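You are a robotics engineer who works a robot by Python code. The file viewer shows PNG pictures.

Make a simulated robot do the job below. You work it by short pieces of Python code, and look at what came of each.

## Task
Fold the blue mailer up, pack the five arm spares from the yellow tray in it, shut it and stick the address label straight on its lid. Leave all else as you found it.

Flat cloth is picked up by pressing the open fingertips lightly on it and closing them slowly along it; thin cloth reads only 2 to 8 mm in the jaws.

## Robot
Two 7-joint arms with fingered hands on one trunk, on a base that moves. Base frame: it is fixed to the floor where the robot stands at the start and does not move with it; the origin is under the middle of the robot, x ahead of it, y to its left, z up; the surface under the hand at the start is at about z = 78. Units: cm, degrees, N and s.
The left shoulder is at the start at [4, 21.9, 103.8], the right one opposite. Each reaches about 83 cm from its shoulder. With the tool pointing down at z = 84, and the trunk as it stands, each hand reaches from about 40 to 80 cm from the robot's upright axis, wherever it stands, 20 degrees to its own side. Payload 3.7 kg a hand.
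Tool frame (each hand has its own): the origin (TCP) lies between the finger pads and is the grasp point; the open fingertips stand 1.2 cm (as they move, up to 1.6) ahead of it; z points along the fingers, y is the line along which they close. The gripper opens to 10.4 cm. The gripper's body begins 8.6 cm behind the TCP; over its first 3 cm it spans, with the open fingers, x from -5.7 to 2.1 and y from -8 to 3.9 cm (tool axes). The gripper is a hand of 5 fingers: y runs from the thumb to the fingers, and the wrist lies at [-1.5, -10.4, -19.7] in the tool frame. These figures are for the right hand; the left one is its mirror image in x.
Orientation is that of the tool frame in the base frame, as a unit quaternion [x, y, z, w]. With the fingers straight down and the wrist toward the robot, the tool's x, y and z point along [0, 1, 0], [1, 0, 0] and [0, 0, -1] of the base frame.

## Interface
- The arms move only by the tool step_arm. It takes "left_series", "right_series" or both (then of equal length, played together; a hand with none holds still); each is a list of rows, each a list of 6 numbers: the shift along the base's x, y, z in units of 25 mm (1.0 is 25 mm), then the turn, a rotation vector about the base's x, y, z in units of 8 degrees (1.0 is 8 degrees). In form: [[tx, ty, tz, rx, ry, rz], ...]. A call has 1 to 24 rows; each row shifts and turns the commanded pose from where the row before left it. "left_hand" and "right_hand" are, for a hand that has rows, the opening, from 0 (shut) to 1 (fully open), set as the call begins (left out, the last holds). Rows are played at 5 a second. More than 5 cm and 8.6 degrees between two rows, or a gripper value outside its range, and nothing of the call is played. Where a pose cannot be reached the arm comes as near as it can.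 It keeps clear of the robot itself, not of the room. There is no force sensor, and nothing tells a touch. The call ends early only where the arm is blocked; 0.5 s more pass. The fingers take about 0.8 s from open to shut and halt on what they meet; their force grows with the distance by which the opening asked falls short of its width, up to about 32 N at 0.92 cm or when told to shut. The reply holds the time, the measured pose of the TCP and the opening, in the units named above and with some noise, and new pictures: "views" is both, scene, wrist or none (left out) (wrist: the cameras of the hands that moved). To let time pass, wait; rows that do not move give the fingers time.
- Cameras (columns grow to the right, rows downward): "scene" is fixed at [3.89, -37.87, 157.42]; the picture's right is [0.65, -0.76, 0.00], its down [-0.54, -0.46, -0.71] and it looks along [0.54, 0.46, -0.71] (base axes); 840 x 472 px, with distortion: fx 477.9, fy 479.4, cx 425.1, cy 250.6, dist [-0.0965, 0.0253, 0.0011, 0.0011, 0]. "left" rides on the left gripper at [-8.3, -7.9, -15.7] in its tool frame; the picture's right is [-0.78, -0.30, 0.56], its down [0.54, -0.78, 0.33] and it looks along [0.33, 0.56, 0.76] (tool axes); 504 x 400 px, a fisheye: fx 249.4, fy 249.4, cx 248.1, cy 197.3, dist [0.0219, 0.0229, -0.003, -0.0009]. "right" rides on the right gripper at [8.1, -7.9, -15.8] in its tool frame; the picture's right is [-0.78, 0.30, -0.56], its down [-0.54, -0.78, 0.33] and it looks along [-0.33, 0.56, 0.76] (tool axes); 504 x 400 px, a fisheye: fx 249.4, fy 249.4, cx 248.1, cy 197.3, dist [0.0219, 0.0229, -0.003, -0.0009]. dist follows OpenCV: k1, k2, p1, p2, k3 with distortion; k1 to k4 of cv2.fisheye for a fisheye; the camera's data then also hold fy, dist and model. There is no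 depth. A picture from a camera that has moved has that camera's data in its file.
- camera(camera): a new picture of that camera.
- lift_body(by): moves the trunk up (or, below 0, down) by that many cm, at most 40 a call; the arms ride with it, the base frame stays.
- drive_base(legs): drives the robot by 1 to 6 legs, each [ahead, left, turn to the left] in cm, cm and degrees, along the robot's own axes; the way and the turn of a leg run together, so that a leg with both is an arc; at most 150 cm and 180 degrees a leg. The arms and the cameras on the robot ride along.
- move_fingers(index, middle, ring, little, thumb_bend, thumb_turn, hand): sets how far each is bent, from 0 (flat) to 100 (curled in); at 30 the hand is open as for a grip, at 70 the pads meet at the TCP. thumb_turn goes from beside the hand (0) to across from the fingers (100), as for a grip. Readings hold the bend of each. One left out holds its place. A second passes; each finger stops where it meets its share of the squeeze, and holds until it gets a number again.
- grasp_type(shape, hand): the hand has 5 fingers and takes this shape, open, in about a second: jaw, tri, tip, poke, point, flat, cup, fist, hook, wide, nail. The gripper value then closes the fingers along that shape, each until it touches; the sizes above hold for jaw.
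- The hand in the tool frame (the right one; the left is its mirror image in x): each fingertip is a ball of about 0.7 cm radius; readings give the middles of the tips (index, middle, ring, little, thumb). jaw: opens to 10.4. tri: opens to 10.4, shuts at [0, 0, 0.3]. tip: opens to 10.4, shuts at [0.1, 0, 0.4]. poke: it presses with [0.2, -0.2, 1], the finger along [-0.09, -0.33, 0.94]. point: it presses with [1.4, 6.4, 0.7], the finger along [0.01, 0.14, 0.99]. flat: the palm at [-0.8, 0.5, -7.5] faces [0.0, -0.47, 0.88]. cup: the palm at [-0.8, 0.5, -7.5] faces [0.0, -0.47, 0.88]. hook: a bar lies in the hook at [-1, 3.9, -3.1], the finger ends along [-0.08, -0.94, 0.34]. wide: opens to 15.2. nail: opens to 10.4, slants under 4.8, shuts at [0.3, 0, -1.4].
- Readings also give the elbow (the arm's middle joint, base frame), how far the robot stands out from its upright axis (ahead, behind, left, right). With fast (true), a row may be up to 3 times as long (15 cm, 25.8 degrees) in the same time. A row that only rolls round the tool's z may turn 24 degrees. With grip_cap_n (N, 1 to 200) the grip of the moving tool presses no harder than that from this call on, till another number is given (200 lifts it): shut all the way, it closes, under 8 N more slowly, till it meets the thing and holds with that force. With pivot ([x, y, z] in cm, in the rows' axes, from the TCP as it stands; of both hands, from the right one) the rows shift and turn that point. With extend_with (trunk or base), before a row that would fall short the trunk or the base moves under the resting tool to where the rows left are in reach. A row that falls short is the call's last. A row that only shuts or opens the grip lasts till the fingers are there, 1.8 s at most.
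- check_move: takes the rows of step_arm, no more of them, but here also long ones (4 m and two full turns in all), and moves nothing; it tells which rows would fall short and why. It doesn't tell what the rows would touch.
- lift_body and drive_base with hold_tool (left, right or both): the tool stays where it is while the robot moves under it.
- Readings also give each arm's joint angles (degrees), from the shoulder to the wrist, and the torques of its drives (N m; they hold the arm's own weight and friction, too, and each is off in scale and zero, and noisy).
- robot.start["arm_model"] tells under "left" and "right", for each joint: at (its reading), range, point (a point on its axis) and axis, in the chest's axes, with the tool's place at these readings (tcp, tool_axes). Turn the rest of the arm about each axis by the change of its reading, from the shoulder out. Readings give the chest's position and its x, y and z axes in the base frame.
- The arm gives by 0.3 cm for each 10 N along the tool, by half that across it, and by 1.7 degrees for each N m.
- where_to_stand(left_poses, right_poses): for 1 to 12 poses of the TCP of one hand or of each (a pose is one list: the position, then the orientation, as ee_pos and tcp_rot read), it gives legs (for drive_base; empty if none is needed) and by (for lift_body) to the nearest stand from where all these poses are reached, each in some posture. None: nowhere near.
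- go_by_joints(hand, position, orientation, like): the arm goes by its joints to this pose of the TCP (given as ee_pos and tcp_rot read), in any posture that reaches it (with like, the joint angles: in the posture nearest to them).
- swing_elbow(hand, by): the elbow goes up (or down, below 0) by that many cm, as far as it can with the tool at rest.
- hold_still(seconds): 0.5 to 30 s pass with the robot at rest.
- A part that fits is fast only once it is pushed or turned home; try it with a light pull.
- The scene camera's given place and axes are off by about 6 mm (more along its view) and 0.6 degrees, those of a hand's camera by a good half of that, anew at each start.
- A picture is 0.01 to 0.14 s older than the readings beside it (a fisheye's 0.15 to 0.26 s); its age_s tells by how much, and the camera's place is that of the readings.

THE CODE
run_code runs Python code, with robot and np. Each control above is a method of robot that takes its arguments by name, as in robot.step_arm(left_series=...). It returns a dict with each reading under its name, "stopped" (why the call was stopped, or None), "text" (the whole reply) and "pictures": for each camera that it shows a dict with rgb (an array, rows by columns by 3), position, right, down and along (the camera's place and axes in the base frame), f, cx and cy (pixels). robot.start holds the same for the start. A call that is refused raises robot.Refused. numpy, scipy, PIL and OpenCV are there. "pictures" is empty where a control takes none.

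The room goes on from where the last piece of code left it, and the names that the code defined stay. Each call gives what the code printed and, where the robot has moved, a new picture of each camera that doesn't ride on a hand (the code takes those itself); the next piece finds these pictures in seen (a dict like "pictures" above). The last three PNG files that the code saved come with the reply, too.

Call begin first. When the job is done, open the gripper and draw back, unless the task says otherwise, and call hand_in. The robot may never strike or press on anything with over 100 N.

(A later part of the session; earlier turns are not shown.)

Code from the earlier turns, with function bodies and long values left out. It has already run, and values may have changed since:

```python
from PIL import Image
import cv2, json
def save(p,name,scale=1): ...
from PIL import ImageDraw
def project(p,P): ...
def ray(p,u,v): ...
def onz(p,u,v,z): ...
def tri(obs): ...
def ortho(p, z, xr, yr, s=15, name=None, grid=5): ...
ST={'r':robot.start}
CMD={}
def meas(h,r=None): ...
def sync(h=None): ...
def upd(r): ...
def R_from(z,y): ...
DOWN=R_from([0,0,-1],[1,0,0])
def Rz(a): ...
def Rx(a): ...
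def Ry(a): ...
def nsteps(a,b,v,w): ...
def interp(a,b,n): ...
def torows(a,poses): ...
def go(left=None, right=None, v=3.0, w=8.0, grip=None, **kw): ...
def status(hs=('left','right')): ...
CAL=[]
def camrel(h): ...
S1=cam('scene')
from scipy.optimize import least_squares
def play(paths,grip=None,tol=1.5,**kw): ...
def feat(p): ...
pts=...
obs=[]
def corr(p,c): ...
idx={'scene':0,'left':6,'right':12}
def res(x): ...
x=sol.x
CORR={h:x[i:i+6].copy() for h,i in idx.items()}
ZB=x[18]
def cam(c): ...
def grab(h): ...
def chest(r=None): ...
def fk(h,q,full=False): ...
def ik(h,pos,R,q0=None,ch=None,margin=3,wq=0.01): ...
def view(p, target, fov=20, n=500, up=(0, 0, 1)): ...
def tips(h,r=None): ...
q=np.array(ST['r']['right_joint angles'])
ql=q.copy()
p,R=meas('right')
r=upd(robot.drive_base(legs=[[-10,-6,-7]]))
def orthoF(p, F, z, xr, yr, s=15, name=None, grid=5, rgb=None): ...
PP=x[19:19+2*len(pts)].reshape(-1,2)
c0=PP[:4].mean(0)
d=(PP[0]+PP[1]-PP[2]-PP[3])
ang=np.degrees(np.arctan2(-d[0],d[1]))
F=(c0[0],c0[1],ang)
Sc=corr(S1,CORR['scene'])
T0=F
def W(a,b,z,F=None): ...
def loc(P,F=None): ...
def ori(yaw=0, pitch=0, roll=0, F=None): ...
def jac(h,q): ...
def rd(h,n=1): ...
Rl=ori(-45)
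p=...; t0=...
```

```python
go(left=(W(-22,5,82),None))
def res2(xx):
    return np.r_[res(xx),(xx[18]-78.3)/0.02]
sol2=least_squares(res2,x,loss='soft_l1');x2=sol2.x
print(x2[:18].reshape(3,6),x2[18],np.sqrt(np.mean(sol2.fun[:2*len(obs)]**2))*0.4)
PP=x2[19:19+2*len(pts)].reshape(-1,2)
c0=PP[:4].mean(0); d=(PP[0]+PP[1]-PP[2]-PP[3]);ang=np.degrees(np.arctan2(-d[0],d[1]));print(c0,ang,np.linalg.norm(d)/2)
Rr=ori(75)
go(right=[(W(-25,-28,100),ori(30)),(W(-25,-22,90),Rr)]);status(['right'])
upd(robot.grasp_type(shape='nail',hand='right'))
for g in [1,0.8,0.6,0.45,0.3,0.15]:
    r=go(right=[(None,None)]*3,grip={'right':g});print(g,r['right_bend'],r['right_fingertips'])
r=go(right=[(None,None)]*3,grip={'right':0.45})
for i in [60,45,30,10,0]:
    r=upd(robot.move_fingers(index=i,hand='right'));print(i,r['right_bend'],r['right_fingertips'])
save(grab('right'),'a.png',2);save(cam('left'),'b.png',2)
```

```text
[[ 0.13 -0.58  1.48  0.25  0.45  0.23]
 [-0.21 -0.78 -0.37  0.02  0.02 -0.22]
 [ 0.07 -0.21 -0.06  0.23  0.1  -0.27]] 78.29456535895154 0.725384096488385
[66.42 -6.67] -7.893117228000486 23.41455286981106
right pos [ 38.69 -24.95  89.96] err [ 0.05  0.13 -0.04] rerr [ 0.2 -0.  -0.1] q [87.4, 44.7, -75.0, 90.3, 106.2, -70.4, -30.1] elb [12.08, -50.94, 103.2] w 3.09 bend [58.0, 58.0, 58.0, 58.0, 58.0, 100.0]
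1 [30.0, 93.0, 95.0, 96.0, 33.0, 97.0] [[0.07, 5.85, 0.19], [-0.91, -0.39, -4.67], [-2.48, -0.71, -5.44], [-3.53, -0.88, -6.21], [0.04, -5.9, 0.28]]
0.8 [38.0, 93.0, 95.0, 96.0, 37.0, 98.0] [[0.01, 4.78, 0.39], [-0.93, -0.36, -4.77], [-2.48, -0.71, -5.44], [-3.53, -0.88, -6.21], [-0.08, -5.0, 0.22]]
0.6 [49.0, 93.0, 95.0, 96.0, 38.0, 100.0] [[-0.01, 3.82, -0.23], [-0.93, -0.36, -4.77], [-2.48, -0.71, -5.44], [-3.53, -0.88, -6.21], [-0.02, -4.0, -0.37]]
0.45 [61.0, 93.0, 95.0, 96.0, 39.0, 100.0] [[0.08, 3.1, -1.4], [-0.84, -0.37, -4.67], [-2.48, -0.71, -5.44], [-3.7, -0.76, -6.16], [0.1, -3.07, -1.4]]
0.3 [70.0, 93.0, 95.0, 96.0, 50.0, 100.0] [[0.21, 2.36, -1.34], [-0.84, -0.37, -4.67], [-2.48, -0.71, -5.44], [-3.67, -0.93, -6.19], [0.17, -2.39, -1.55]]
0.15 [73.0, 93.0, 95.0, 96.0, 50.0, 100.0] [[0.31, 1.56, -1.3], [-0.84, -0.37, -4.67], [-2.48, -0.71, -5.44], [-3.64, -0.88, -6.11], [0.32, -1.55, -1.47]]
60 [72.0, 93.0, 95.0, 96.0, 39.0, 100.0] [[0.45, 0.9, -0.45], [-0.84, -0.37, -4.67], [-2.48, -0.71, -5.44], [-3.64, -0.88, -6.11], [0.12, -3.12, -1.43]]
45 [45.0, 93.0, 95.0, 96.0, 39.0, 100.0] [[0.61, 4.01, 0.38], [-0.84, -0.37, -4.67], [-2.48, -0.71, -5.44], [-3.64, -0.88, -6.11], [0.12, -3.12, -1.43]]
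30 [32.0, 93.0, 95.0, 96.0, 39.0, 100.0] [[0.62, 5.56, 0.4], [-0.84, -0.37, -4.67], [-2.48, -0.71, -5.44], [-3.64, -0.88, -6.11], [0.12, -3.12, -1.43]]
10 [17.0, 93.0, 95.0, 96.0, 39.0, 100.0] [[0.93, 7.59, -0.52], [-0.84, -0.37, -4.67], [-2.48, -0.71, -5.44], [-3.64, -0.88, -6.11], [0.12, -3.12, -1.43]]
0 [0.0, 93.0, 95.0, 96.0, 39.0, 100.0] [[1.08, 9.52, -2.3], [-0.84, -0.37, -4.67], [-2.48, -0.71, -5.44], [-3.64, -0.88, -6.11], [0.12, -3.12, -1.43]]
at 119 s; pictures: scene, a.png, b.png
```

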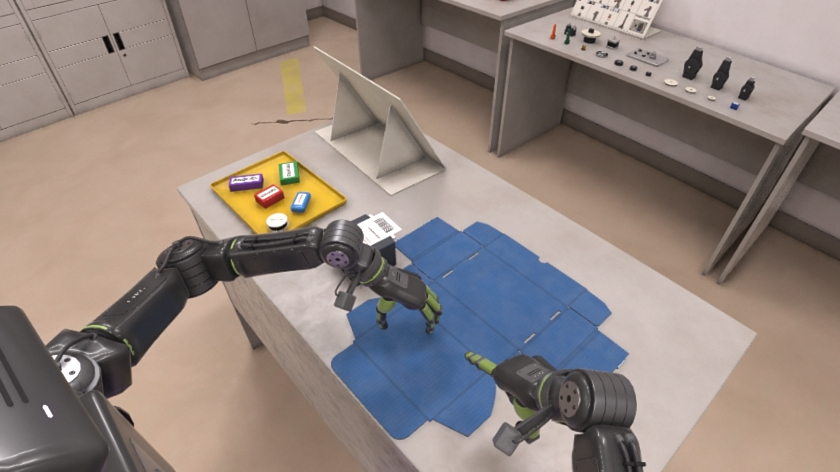

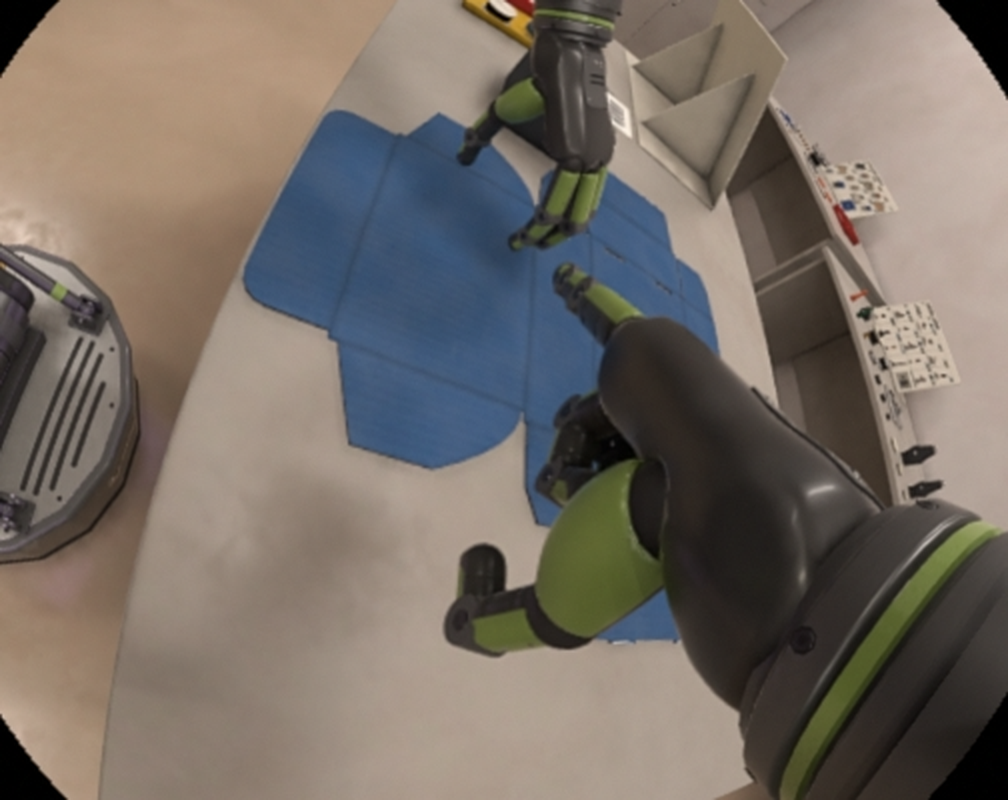

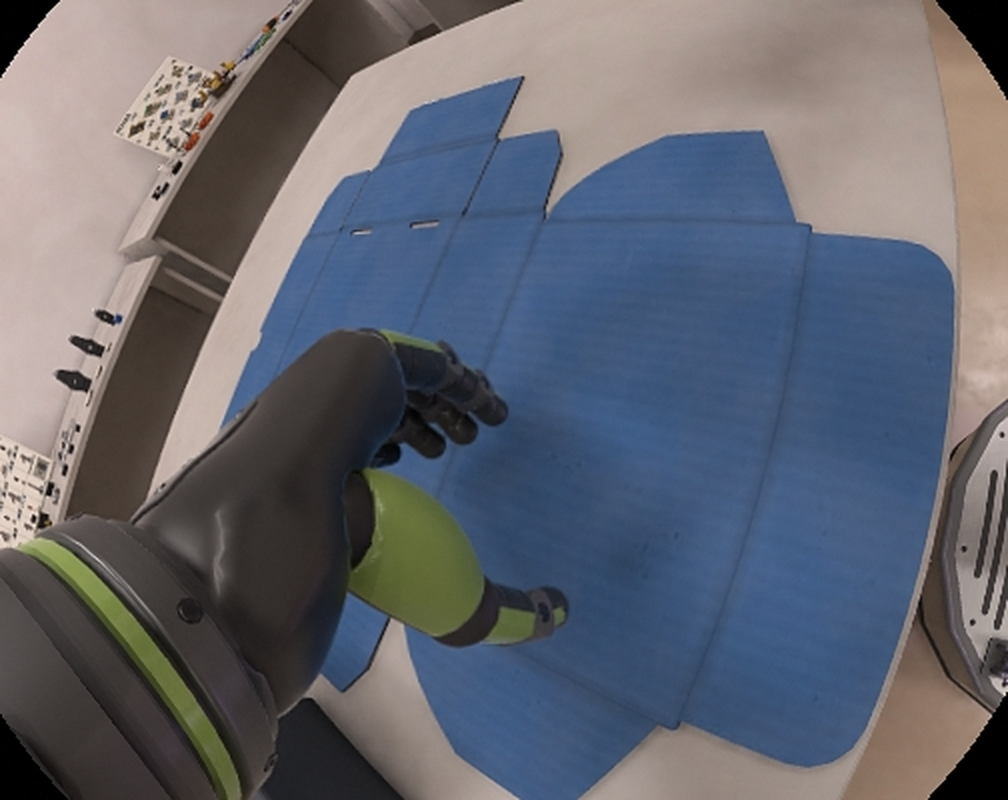

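```python
CORR={h:x2[i:i+6].copy() for h,i in idx.items()};ZB=78.3;T0=F=(66.42,-6.67,-7.89)
r=upd(robot.move_fingers(index=0,middle=0,ring=0,little=0,hand='right'));r=upd(robot.hold_still(seconds=0.5));print(r['right_bend'],r['right_fingertips'])
TH={'right':np.array([0.12,-3.1,-1.42]),'left':np.array([-0.12,-3.1,-1.42])}
def at(P,R,off): return (np.array(P,float)-R.apply(off),R)
def force(h,t,t0):
    J=jac(h,ST['r'][h+'_joint angles']);return np.linalg.lstsq(J[:3].T,np.array(t)-t0,rcond=None)[0]
Rl=ori(-30)
go(left=[(W(-22.5,7.5,83),Rl),(W(-22.5,7.5,79.0),Rl)],v=2)
Rr=ori(90)
go(right=[at(W(-25,-20,84),Rr,TH['right']),at(W(-25,-20,80.2),Rr,TH['right'])],v=2);status()
t0=None
for z in [79.8,79.5,79.2,79.0,78.8,78.6]:
    go(right=at(W(-25,-20,z),Rr,TH['right']));p,t,tp=rd('right',3)
    if t0 is None: t0=t
    f=force('right',t,t0)
    print(z,(p-CMD['right'][0]).round(2),'F',f.round(1),tp[:,2].round(2),ST['r']['right_bend'])
    if f[2]<-4: break
a=cam('right');b=cam('left')
save(a,'a.png',2)
Image.fromarray(np.hstack([view(a,tips('right')[4],25),view(b,tips('right')[4],25)])).save('b.png')
```

```text
[0.0, 44.0, 55.0, 62.0, 39.0, 100.0] [[1.2, 9.57, -2.42], [-1.05, 4.44, -0.56], [-2.83, 3.33, -1.16], [-4.25, 2.59, -2.5], [0.12, -3.12, -1.43]]
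left pos [45.5   3.8  79.53] err [ 0.34 -0.05  0.53] rerr [-0.3 -0.7  0.1] q [65.8, 46.3, -65.2, 101.2, 61.9, -64.0, 21.0] elb [20.05, 34.84, 94.64] w 7.15 bend [42.0, 42.0, 42.0, 43.0, 43.0, 99.0]
right pos [ 39.47 -19.94  78.67] err [ 0.01  0.05 -0.11] rerr [ 0.1  0.3 -0.3] q [76.5, 34.7, -77.9, 81.5, 105.6, -66.3, -48.6] elb [15.21, -47.08, 97.49] w 11.28 bend [0.0, 0.0, 0.0, 1.0, 39.0, 100.0]
79.8 [-0.15  0.09 -0.06] F [0. 0. 0.] [80.77 80.19 80.71 81.95 79.75] [0.0, 0.0, 0.0, 1.0, 39.0, 100.0]
79.5 [-0.17  0.07 -0.09] F [-0.3 -0.5  0.1] [80.43 79.86 80.38 81.61 79.42] [0.0, 0.0, 0.0, 1.0, 39.0, 100.0]
79.2 [ 0.   -0.01  0.01] F [-0.2 -0.6 -0.1] [80.24 79.66 80.18 81.41 79.22] [0.0, 0.0, 0.0, 1.0, 39.0, 100.0]
79.0 [ 0.14  0.13 -0.02] F [-0.5 -0.4 -0. ] [80.01 79.43 79.95 81.18 78.99] [0.0, 0.0, 0.0, 1.0, 39.0, 100.0]
78.8 [ 0.1   0.09 -0.06] F [ 0.1  0.1 -1.3] [79.76 79.19 79.71 80.95 78.78] [0.0, 0.0, 0.0, 1.0, 39.0, 100.0]
78.6 [0.07 0.08 0.11] F [ 0.3  1.2 -4.7] [79.73 79.17 79.69 80.93 78.74] [0.0, 0.0, 0.0, 1.0, 40.0, 100.0]
at 137 s; pictures: scene, a.png, b.png
```

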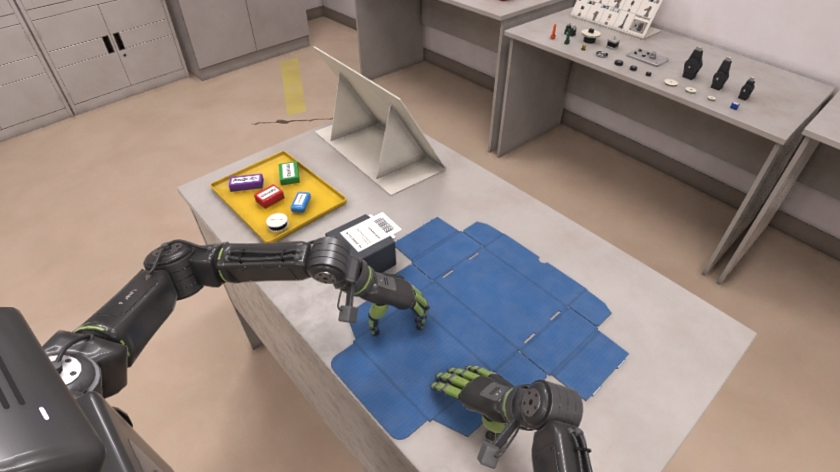

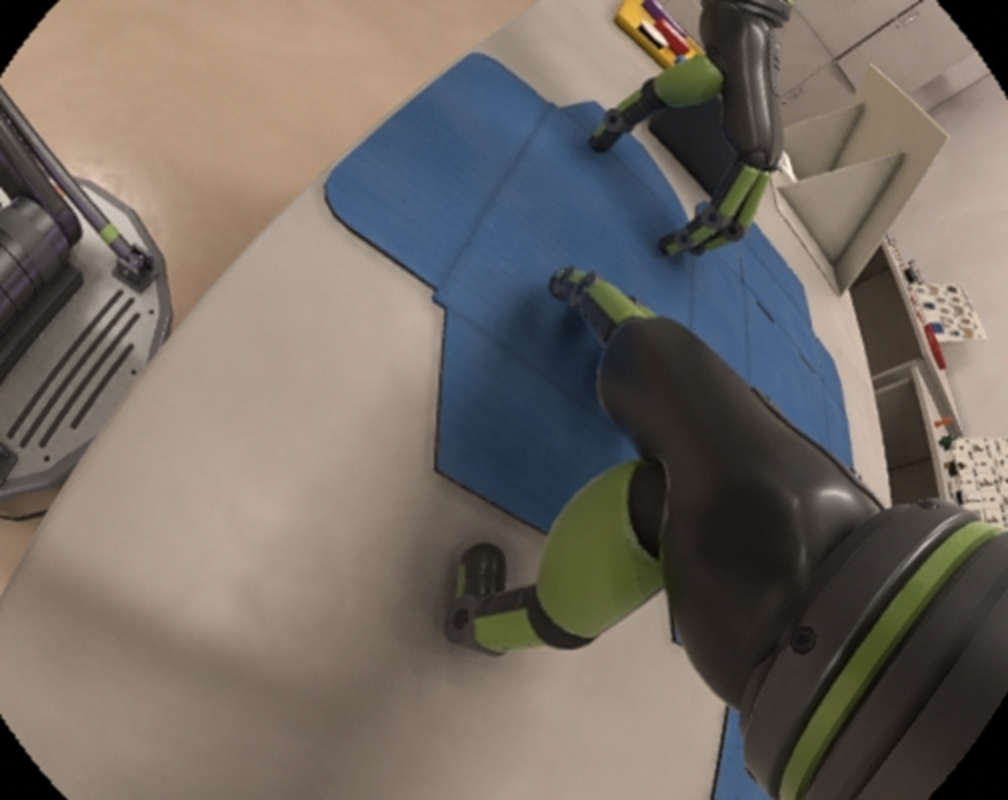

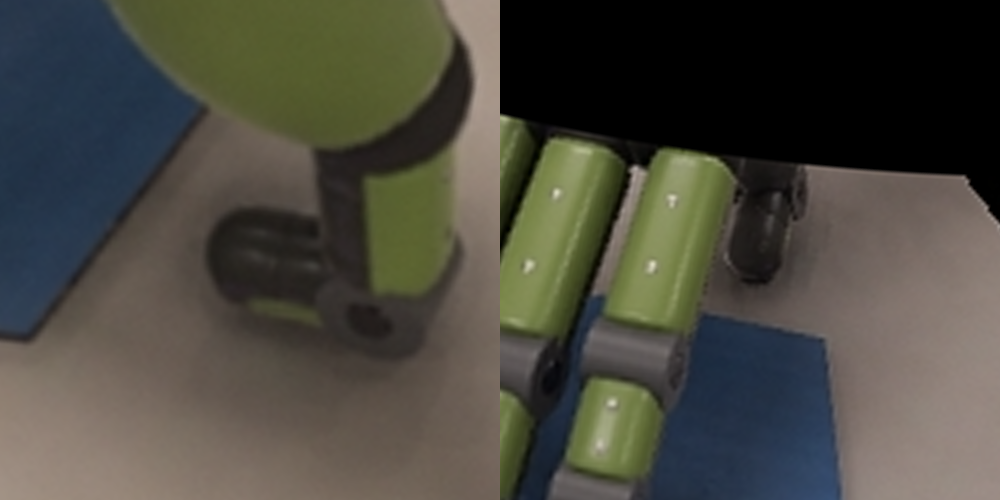

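```python
out=[]
for b_ in [-19.2,-18.6,-18.2,-17.8,-17.4]:
    go(right=at(W(-25,b_,78.6),Rr,TH['right']),v=0.4);p,t,tp=rd('right',2)
    f=force('right',t,t0)
    print(b_,(p-CMD['right'][0]).round(2),'F',f.round(1),loc(tp[4]),ST['r']['right_bend'])
    a=cam('right');out.append(view(a,tips('right')[4],30))
    if np.hypot(*f[:2])>12: break
out.append(view(cam('left'),tips('right')[4],30))
while len(out)<6: out.append(out[-1]*0)
Image.fromarray(np.vstack([np.hstack(out[:3]),np.hstack(out[3:])])).save('a.png')
```

```text
-19.2 [0.15 0.07 0.07] F [-0.2  0.9 -3. ] [-24.87 -19.11  78.7 ] [0.0, 0.0, 0.0, 1.0, 39.0, 100.0]
-18.6 [ 0.01 -0.02  0.06] F [ 0.5  1.9 -4.8] [-25.   -18.62  78.7 ] [0.0, 0.0, 0.0, 1.0, 39.0, 100.0]
-18.2 [ 0.05 -0.03  0.21] F [ 0.4  2.2 -5.1] [-24.96 -18.22  78.85] [0.0, 0.0, 0.0, 1.0, 39.0, 100.0]
-17.8 [ 0.07 -0.13  0.2 ] F [ 0.5  3.3 -4.2] [-24.94 -18.04  78.77] [0.0, 0.0, 0.0, 1.0, 39.0, 100.0]
-17.4 [ 0.09 -0.31  0.25] F [ 1.4  8.4 -6.7] [-24.84 -17.89  78.8 ] [0.0, 0.0, 0.0, 1.0, 38.0, 100.0]
at 146 s; pictures: scene, a.png
```

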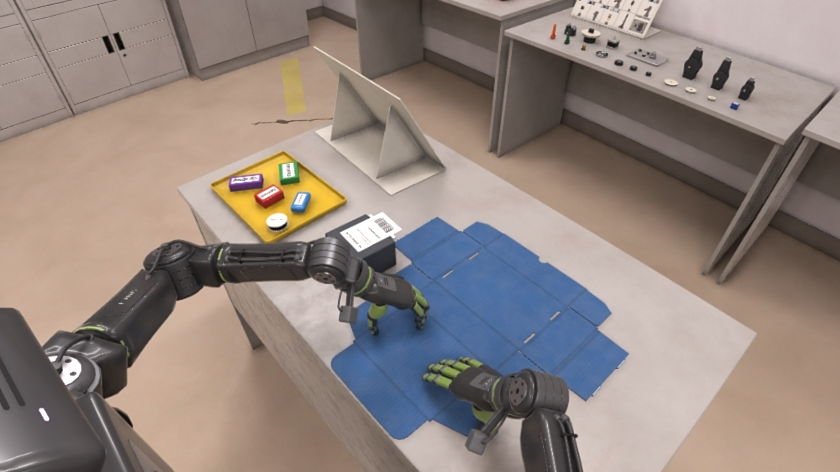

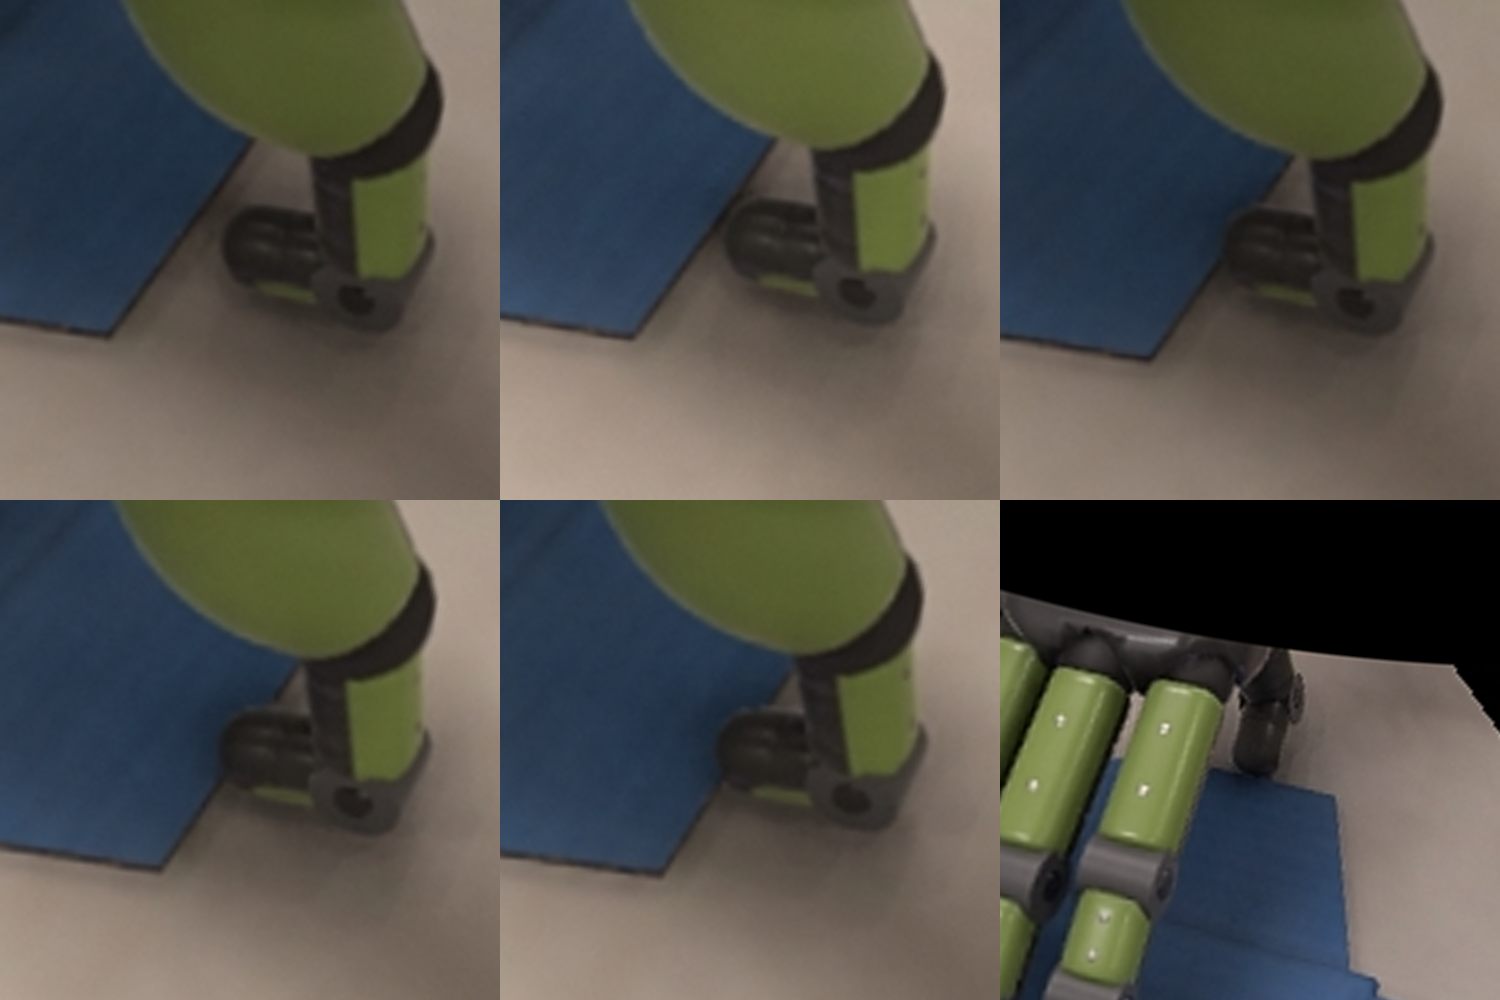

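```python
out=[]
for b_,z in [(-17.5,78.9),(-17.5,79.2),(-17.5,79.6),(-17.4,80.1),(-17.2,80.8)]:
    go(right=at(W(-25,b_,z),Rr,TH['right']),v=0.2);p,t,tp=rd('right',2)
    f=force('right',t,t0)
    print(b_,(p-CMD['right'][0]).round(2),'F',f.round(1),loc(tp[4]),ST['r']['right_bend'])
    a=cam('right');out.append(view(a,tips('right')[4],40))
out.append(view(cam('left'),tips('right')[4],40))
def sheet(out,name,cols=3):
    out=list(out)
    while len(out)%cols: out.append(out[-1]*0)
    Image.fromarray(np.vstack([np.hstack(out[i:i+cols]) for i in range(0,len(out),cols)])).save(name)
sheet(out,'a.png')
```

```text
-17.5 [ 0.08 -0.19 -0.02] F [ 0.6  5.6 -2.6] [-24.85 -17.87  78.83] [0.0, 0.0, 0.0, 1.0, 38.0, 100.0]
-17.5 [ 0.07 -0.18 -0.18] F [0.4 3.9 0.2] [-24.86 -17.87  78.95] [0.0, 0.0, 0.0, 1.0, 38.0, 100.0]
-17.5 [-0.06 -0.07 -0.14] F [ 0.7  4.3 -0. ] [-25.   -17.78  79.39] [0.0, 0.0, 0.0, 1.0, 38.0, 100.0]
-17.4 [-0.15 -0.18 -0.16] F [0.7 3.7 0.4] [-25.08 -17.8   79.87] [0.0, 0.0, 0.0, 1.0, 38.0, 100.0]
-17.2 [-0.12 -0.38 -0.23] F [1.5 4.2 0.2] [-25.11 -17.9   80.37] [0.0, 0.0, 0.0, 1.0, 38.0, 100.0]
at 155 s; pictures: scene, a.png
```

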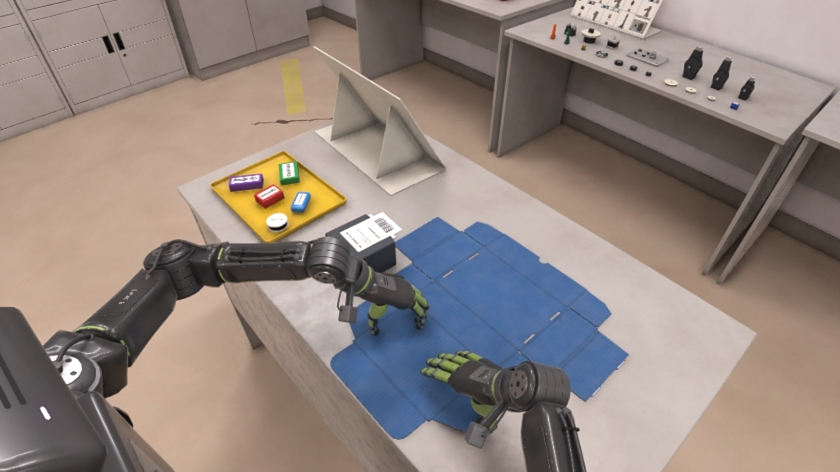

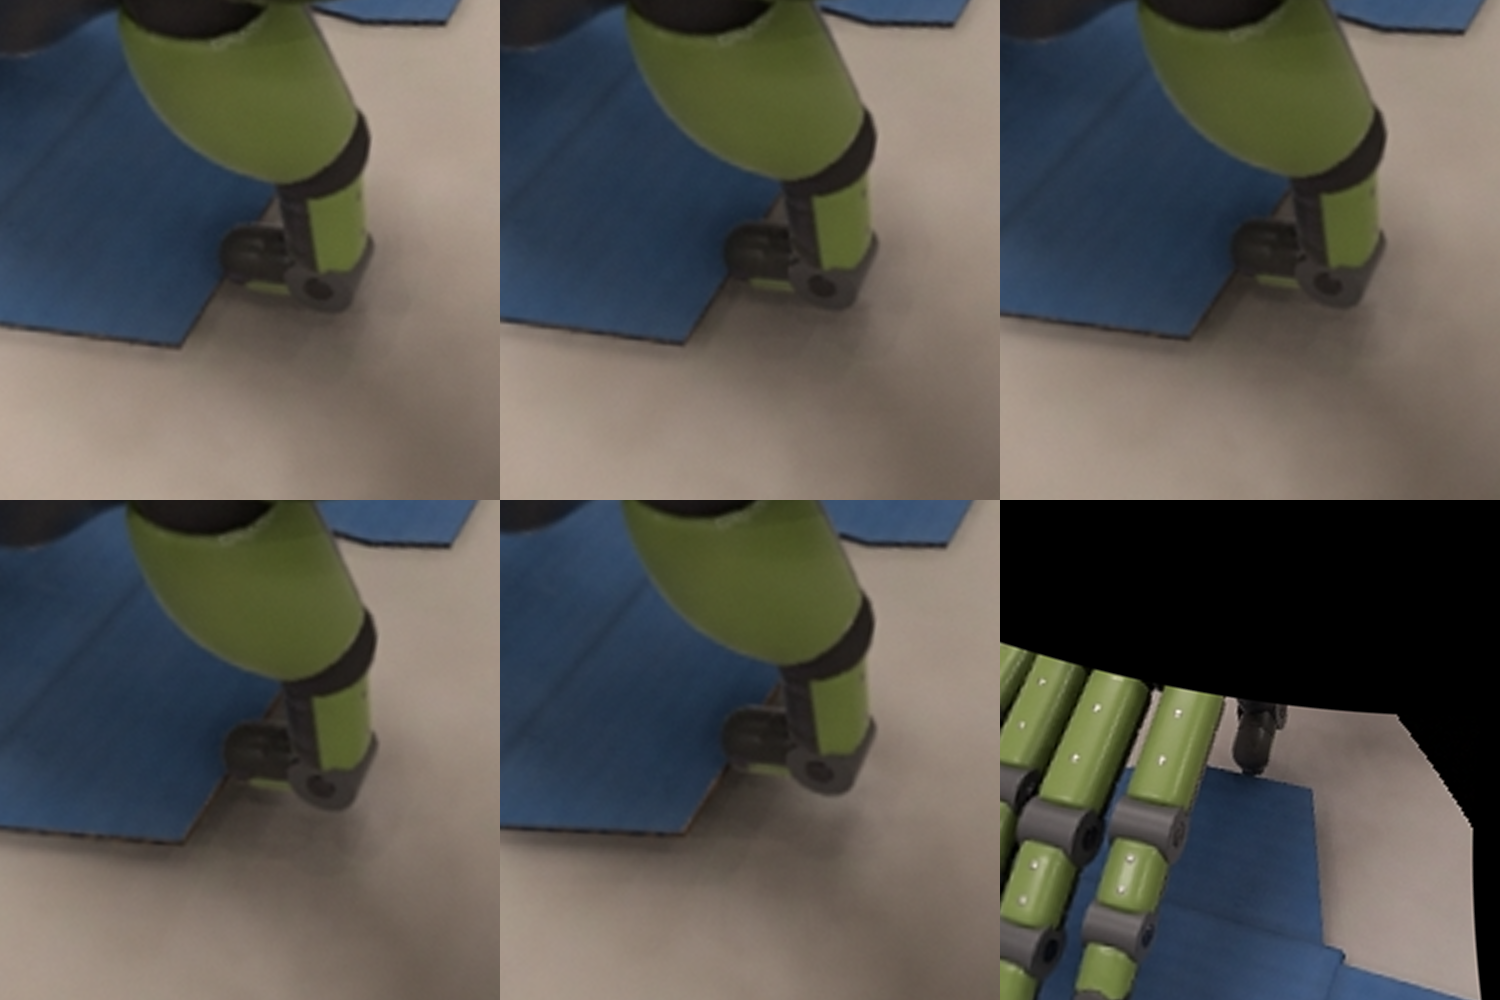

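```python
def arcp(ang,r,hb=-11.25,a=-25,hz=78.2): return W(a,hb-r*np.cos(np.radians(ang)),hz+r*np.sin(np.radians(ang)))
out=[]
for ang in [28,34,40]:
    go(right=at(arcp(ang,6.6),Rr,TH['right']),v=0.3);p,t,tp=rd('right',2)
    f=force('right',t,t0)
    print(ang,(p-CMD['right'][0]).round(2),'F',f.round(1),loc(tp[4]),ST['r']['right_bend'])
    a=cam('right');out.append(view(a,W(-26,-15,80),45))
go(right=at(arcp(35,9.5),Rr,TH['right']),v=0.6);
a=grab('right');out.append(view(a,W(-26,-15,80),45))
out.append(view(cam('left'),W(-26,-15,80),45))
out.append(view(cam('scene'),W(-26,-15,80),15))
sheet(out,'a.png')
def overlay(p,polys,name=None,scale=2,crop=None):
    im=Image.fromarray(p['rgb']).resize((p['rgb'].shape[1]*scale,p['rgb'].shape[0]*scale),Image.LANCZOS);d=ImageDraw.Draw(im)
    cols=['red','yellow','lime','cyan','magenta','orange','white']
    for i,P in enumerate(polys):
        P=np.array(P);Q=np.concatenate([np.linspace(P[k],P[k+1],8) for k in range(len(P)-1)]) if len(P)>1 else P
        uv=(project(p,Q)+0.5)*scale-0.5
        uv=uv[uv[:,0]>-900]
        if len(uv)>1: d.line([tuple(q) for q in uv],fill=cols[i%7],width=1)
        elif len(uv)==1: d.ellipse([uv[0,0]-2,uv[0,1]-2,uv[0,0]+2,uv[0,1]+2],fill=cols[i%7])
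    if crop: im=im.crop([c*scale for c in crop])
    if name: im.save(name)
    return im
overlay(a,[[W(-30,-11.25,78.3),arcp(g,6.4,a=-27.8,hz=78.3),arcp(g,6.4,a=-22.2,hz=78.3)] for g in (0,10,20,30,40)],'b.png',3,(130,120,400,380))
```

```text
28 [-0.01  0.01 -0.01] F [0.6 0.2 0.1] [-25.   -17.09  81.26] [0.0, 0.0, 0.0, 1.0, 39.0, 100.0]
34 [-0.07  0.11 -0.05] F [ 0.6  0.6 -0.2] [-25.07 -16.64  81.82] [0.0, 0.0, 0.0, 1.0, 39.0, 100.0]
40 [-0.06  0.13  0.03] F [ 0.2 -0.1  0.2] [-25.07 -16.21  82.45] [0.0, 0.0, 0.0, 1.0, 39.0, 100.0]
at 163 s; pictures: scene, a.png, b.png
```

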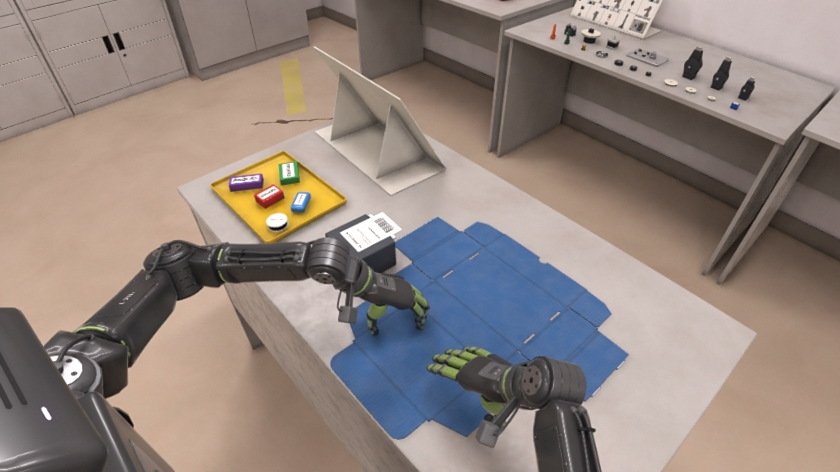

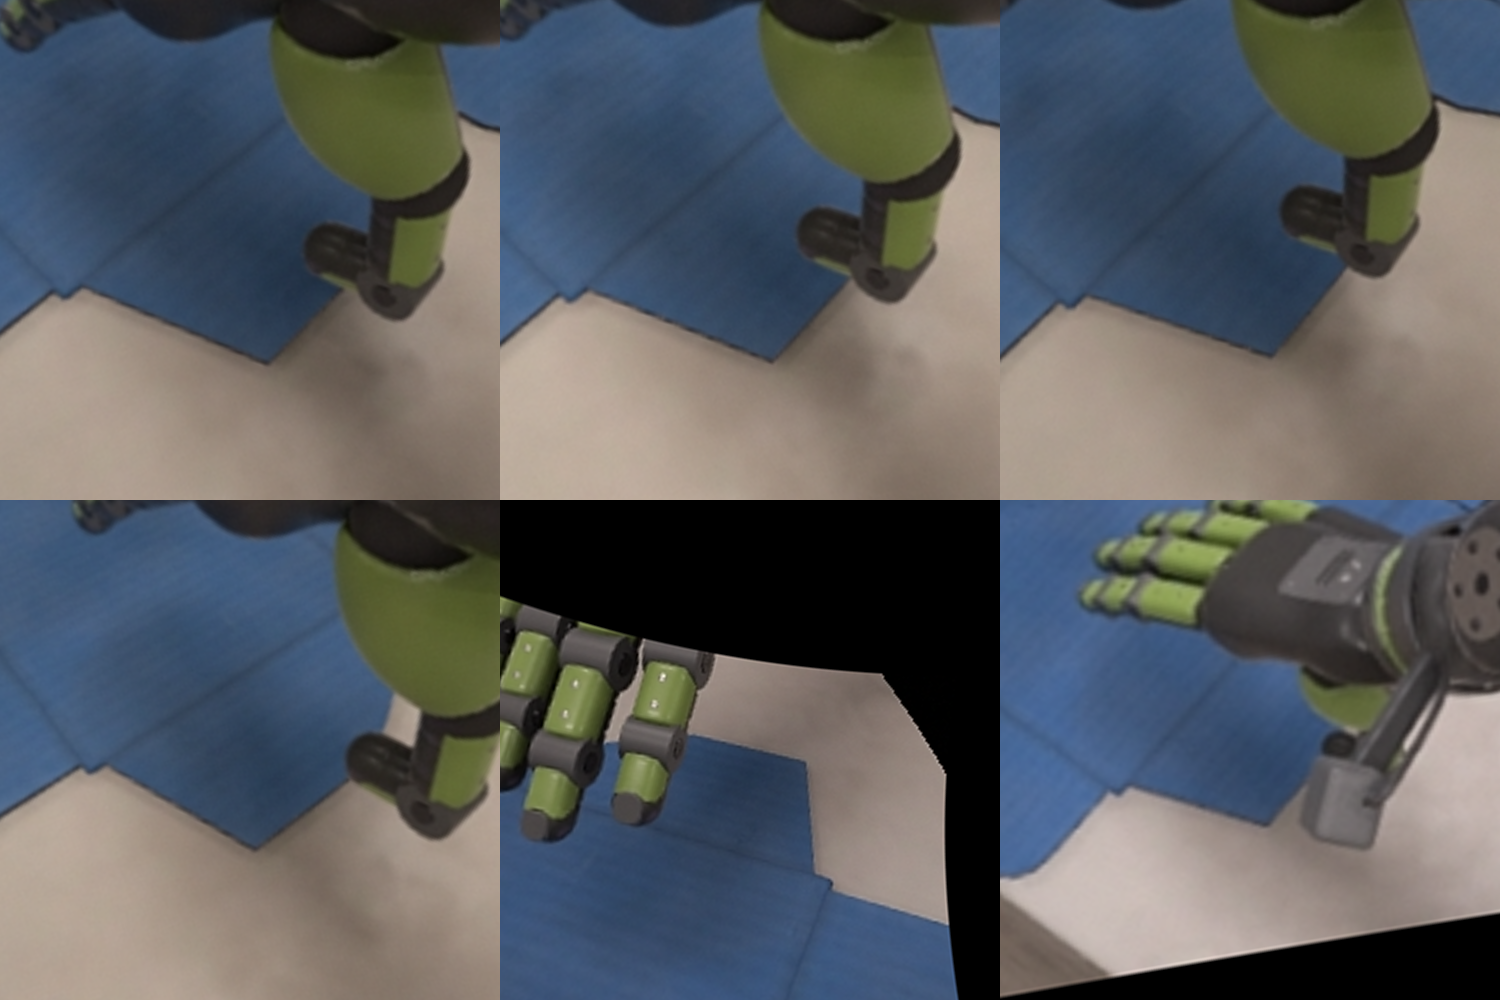

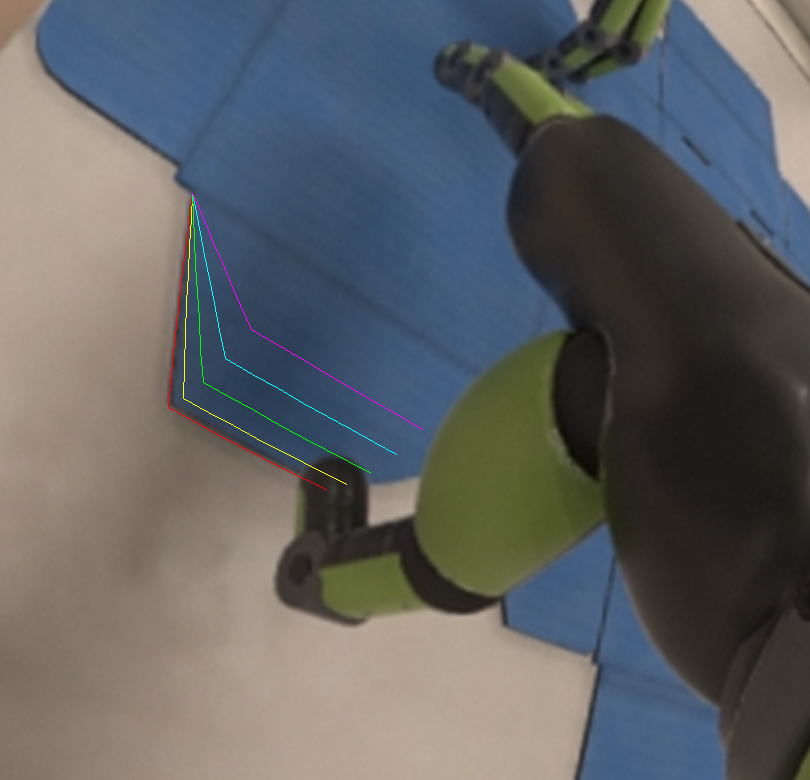

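```python
go(right=([40,-22,92],None))
upd(robot.grasp_type(shape='wide',hand='right'));r=upd(robot.hold_still(seconds=1));print(r['right_bend'],r['right_fingertips'])
out=[]
tc=lambda h:meas(h)[0]+meas(h)[1].apply([0,-3,-3])
out.append(view(cam('right'),tc('right'),60))
upd(robot.move_fingers(index=100,middle=100,ring=100,little=100,hand='right'))
for tb in [0,15,30,45,60]:
    upd(robot.move_fingers(thumb_bend=tb,thumb_turn=100,hand='right'));r=upd(robot.hold_still(seconds=1));print(tb,r['right_bend'],r['right_fingertips'])
    out.append(view(cam('right'),tc('right'),60))
sheet(out,'a.png')
```

```text
[14.0, 16.0, 13.0, 0.0, 0.0, 100.0] [[0.57, 8.26, -1.41], [-1.05, 8.29, -1.42], [-2.76, 8.37, -1.75], [-4.59, 7.76, -3.86], [0.0, -8.26, -1.51]]
0 [93.0, 100.0, 97.0, 90.0, 0.0, 95.0] [[0.39, -1.57, -4.54], [-1.05, -0.89, -5.68], [-2.37, -1.66, -5.77], [-3.31, -2.02, -4.71], [0.11, -7.71, -0.7]]
15 [100.0, 100.0, 100.0, 100.0, 17.0, 98.0] [[0.66, -0.48, -5.83], [-1.05, -0.89, -5.68], [-2.56, -0.92, -6.29], [-3.67, -1.03, -6.66], [0.08, -7.16, -0.31]]
30 [100.0, 100.0, 100.0, 100.0, 33.0, 98.0] [[0.66, -0.48, -5.83], [-1.05, -0.89, -5.68], [-2.56, -0.92, -6.29], [-3.67, -1.03, -6.66], [0.01, -5.92, 0.22]]
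45 [100.0, 100.0, 100.0, 100.0, 36.0, 100.0] [[0.66, -0.48, -5.83], [-1.05, -0.89, -5.68], [-2.56, -0.92, -6.29], [-3.67, -1.03, -6.66], [0.02, -4.13, 0.32]]
60 [100.0, 100.0, 100.0, 100.0, 37.0, 98.0] [[0.66, -0.48, -5.83], [-1.05, -0.89, -5.68], [-2.56, -0.92, -6.29], [-3.67, -1.03, -6.66], [-0.08, -1.99, 0.31]]
at 178 s; pictures: scene, a.png
```

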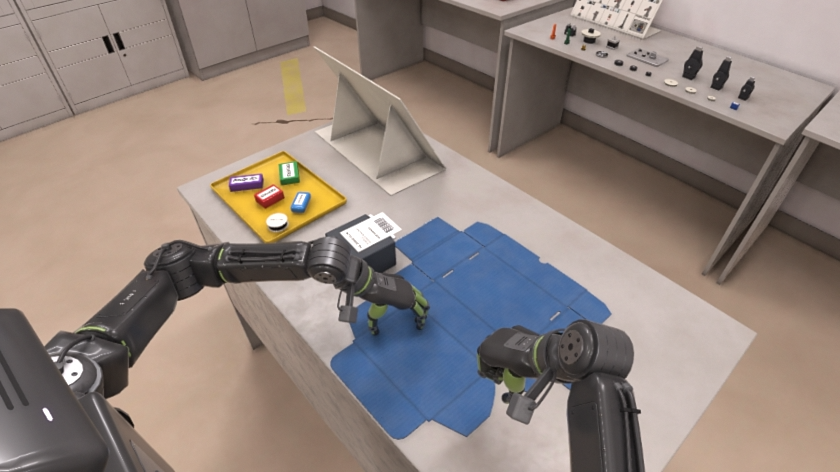

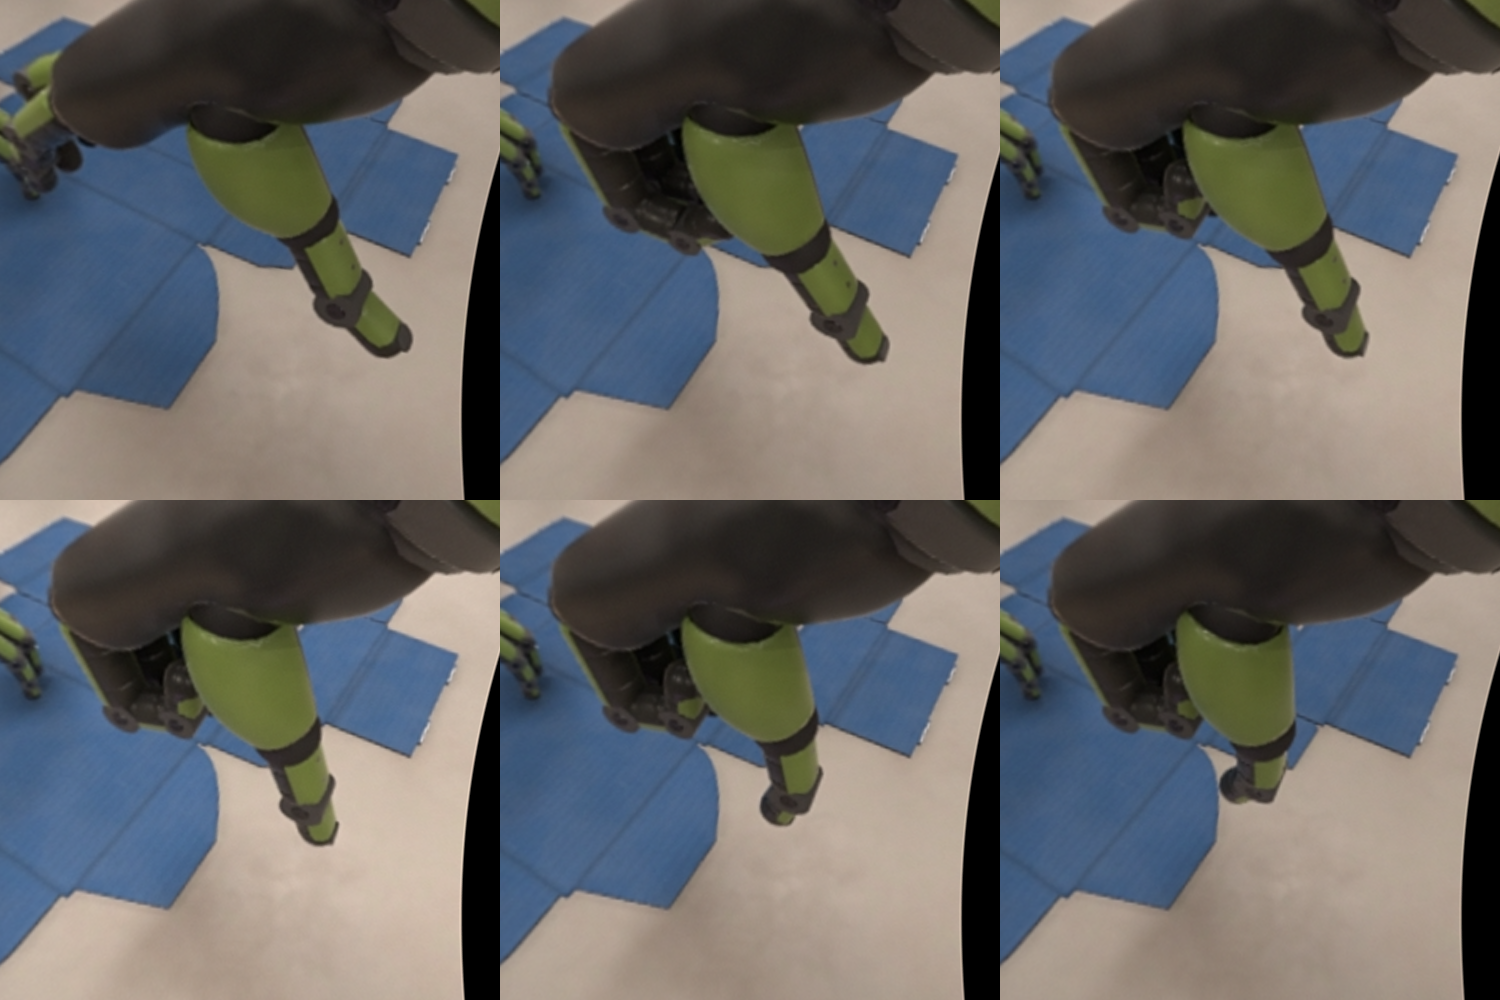

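```python
upd(robot.move_fingers(thumb_bend=15,thumb_turn=100,hand='right'));r=upd(robot.hold_still(seconds=1));off=np.array(r['right_fingertips'][4]);print(off)
def touch(h,P,R,off,zs,fmax=2.0,verbose=True):
    t0=None
    for z in zs:
        go(**{h:at([P[0],P[1],z],R,off)},v=1);p,t,tp=rd(h,2)
        if t0 is None: t0=t
        f=force(h,t,t0)
        if verbose: print(' z',z,(p-CMD[h][0]).round(2),'F',f.round(1),tp[:,2].round(2))
        if f[2]<-fmax: break
    return z,t0
go(right=[at(W(-25,-19.3,84),Rr,off),at(W(-25,-19.3,80),Rr,off)],v=2)
z,t0=touch('right',W(-25,-19.3,0),Rr,off,[79.6,79.2,79.0,78.8,78.6,78.45])
out=[]
def probe(P,lab='',h='right',R=None,k=4,tgt=None,fov=45,v=0.25):
    go(**{h:at(P,R or Rr,off)},v=v);p,t,tp=rd(h,2);f=force(h,t,t0)
    print(lab,loc(P),'tip',loc(tp[k]),'F',Rz(-T0[2]).apply(f).round(1),ST['r'][h+'_bend'])
    out.append(view(cam(h),tp[k] if tgt is None else tgt,fov));return f
for b_ in [-18.4,-17.9,-17.5]:
    f=probe(W(-25,b_,z+0.1))
for ang in [10,15,20]:
    f=probe(arcp(ang,6.3),ang)
sheet(out,'a.png')
```

```text
[ 0.12 -7.19 -0.45]
 z 79.6 [ 0.04  0.16 -0.05] F [0. 0. 0.] [84.93 84.77 85.38 85.74 79.52]
 z 79.2 [-0.02  0.05 -0.06] F [-0.6 -0.6  0.4] [84.52 84.36 84.97 85.33 79.11]
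 z 79.0 [ 0.06  0.07 -0.06] F [ 0.7  0.1 -0.7] [84.32 84.16 84.76 85.13 78.91]
 z 78.8 [ 0.06 -0.01  0.14] F [ 0.   0.8 -3.1] [84.32 84.17 84.78 85.14 78.66]
 [-25.  -18.4  78.9] tip [-26.45 -17.86  78.78] F [ 0.1  2.4 -2. ] [100.0, 100.0, 100.0, 100.0, 12.0, 92.0]
 [-25.  -17.9  78.9] tip [-26.54 -17.78  78.8 ] F [-0.5  3.1 -1.8] [100.0, 100.0, 100.0, 100.0, 26.0, 92.0]
 [-25.  -17.5  78.9] tip [-26.55 -17.13  78.98] F [-0.4  1.9 -3.4] [100.0, 100.0, 100.0, 100.0, 22.0, 93.0]
10 [-25.   -17.45  79.29] tip [-26.83 -16.92  79.09] F [-0.7 -1.3 -0.2] [100.0, 100.0, 100.0, 100.0, 20.0, 90.0]
15 [-25.   -17.34  79.83] tip [-26.75 -16.81  79.38] F [ 0.1 -0.5 -0.2] [100.0, 100.0, 100.0, 100.0, 35.0, 91.0]
20 [-25.   -17.17  80.35] tip [-26.76 -16.74  80.01] F [-0.1 -0.4 -0.1] [100.0, 100.0, 100.0, 100.0, 35.0, 91.0]
at 201 s; pictures: scene, a.png
```

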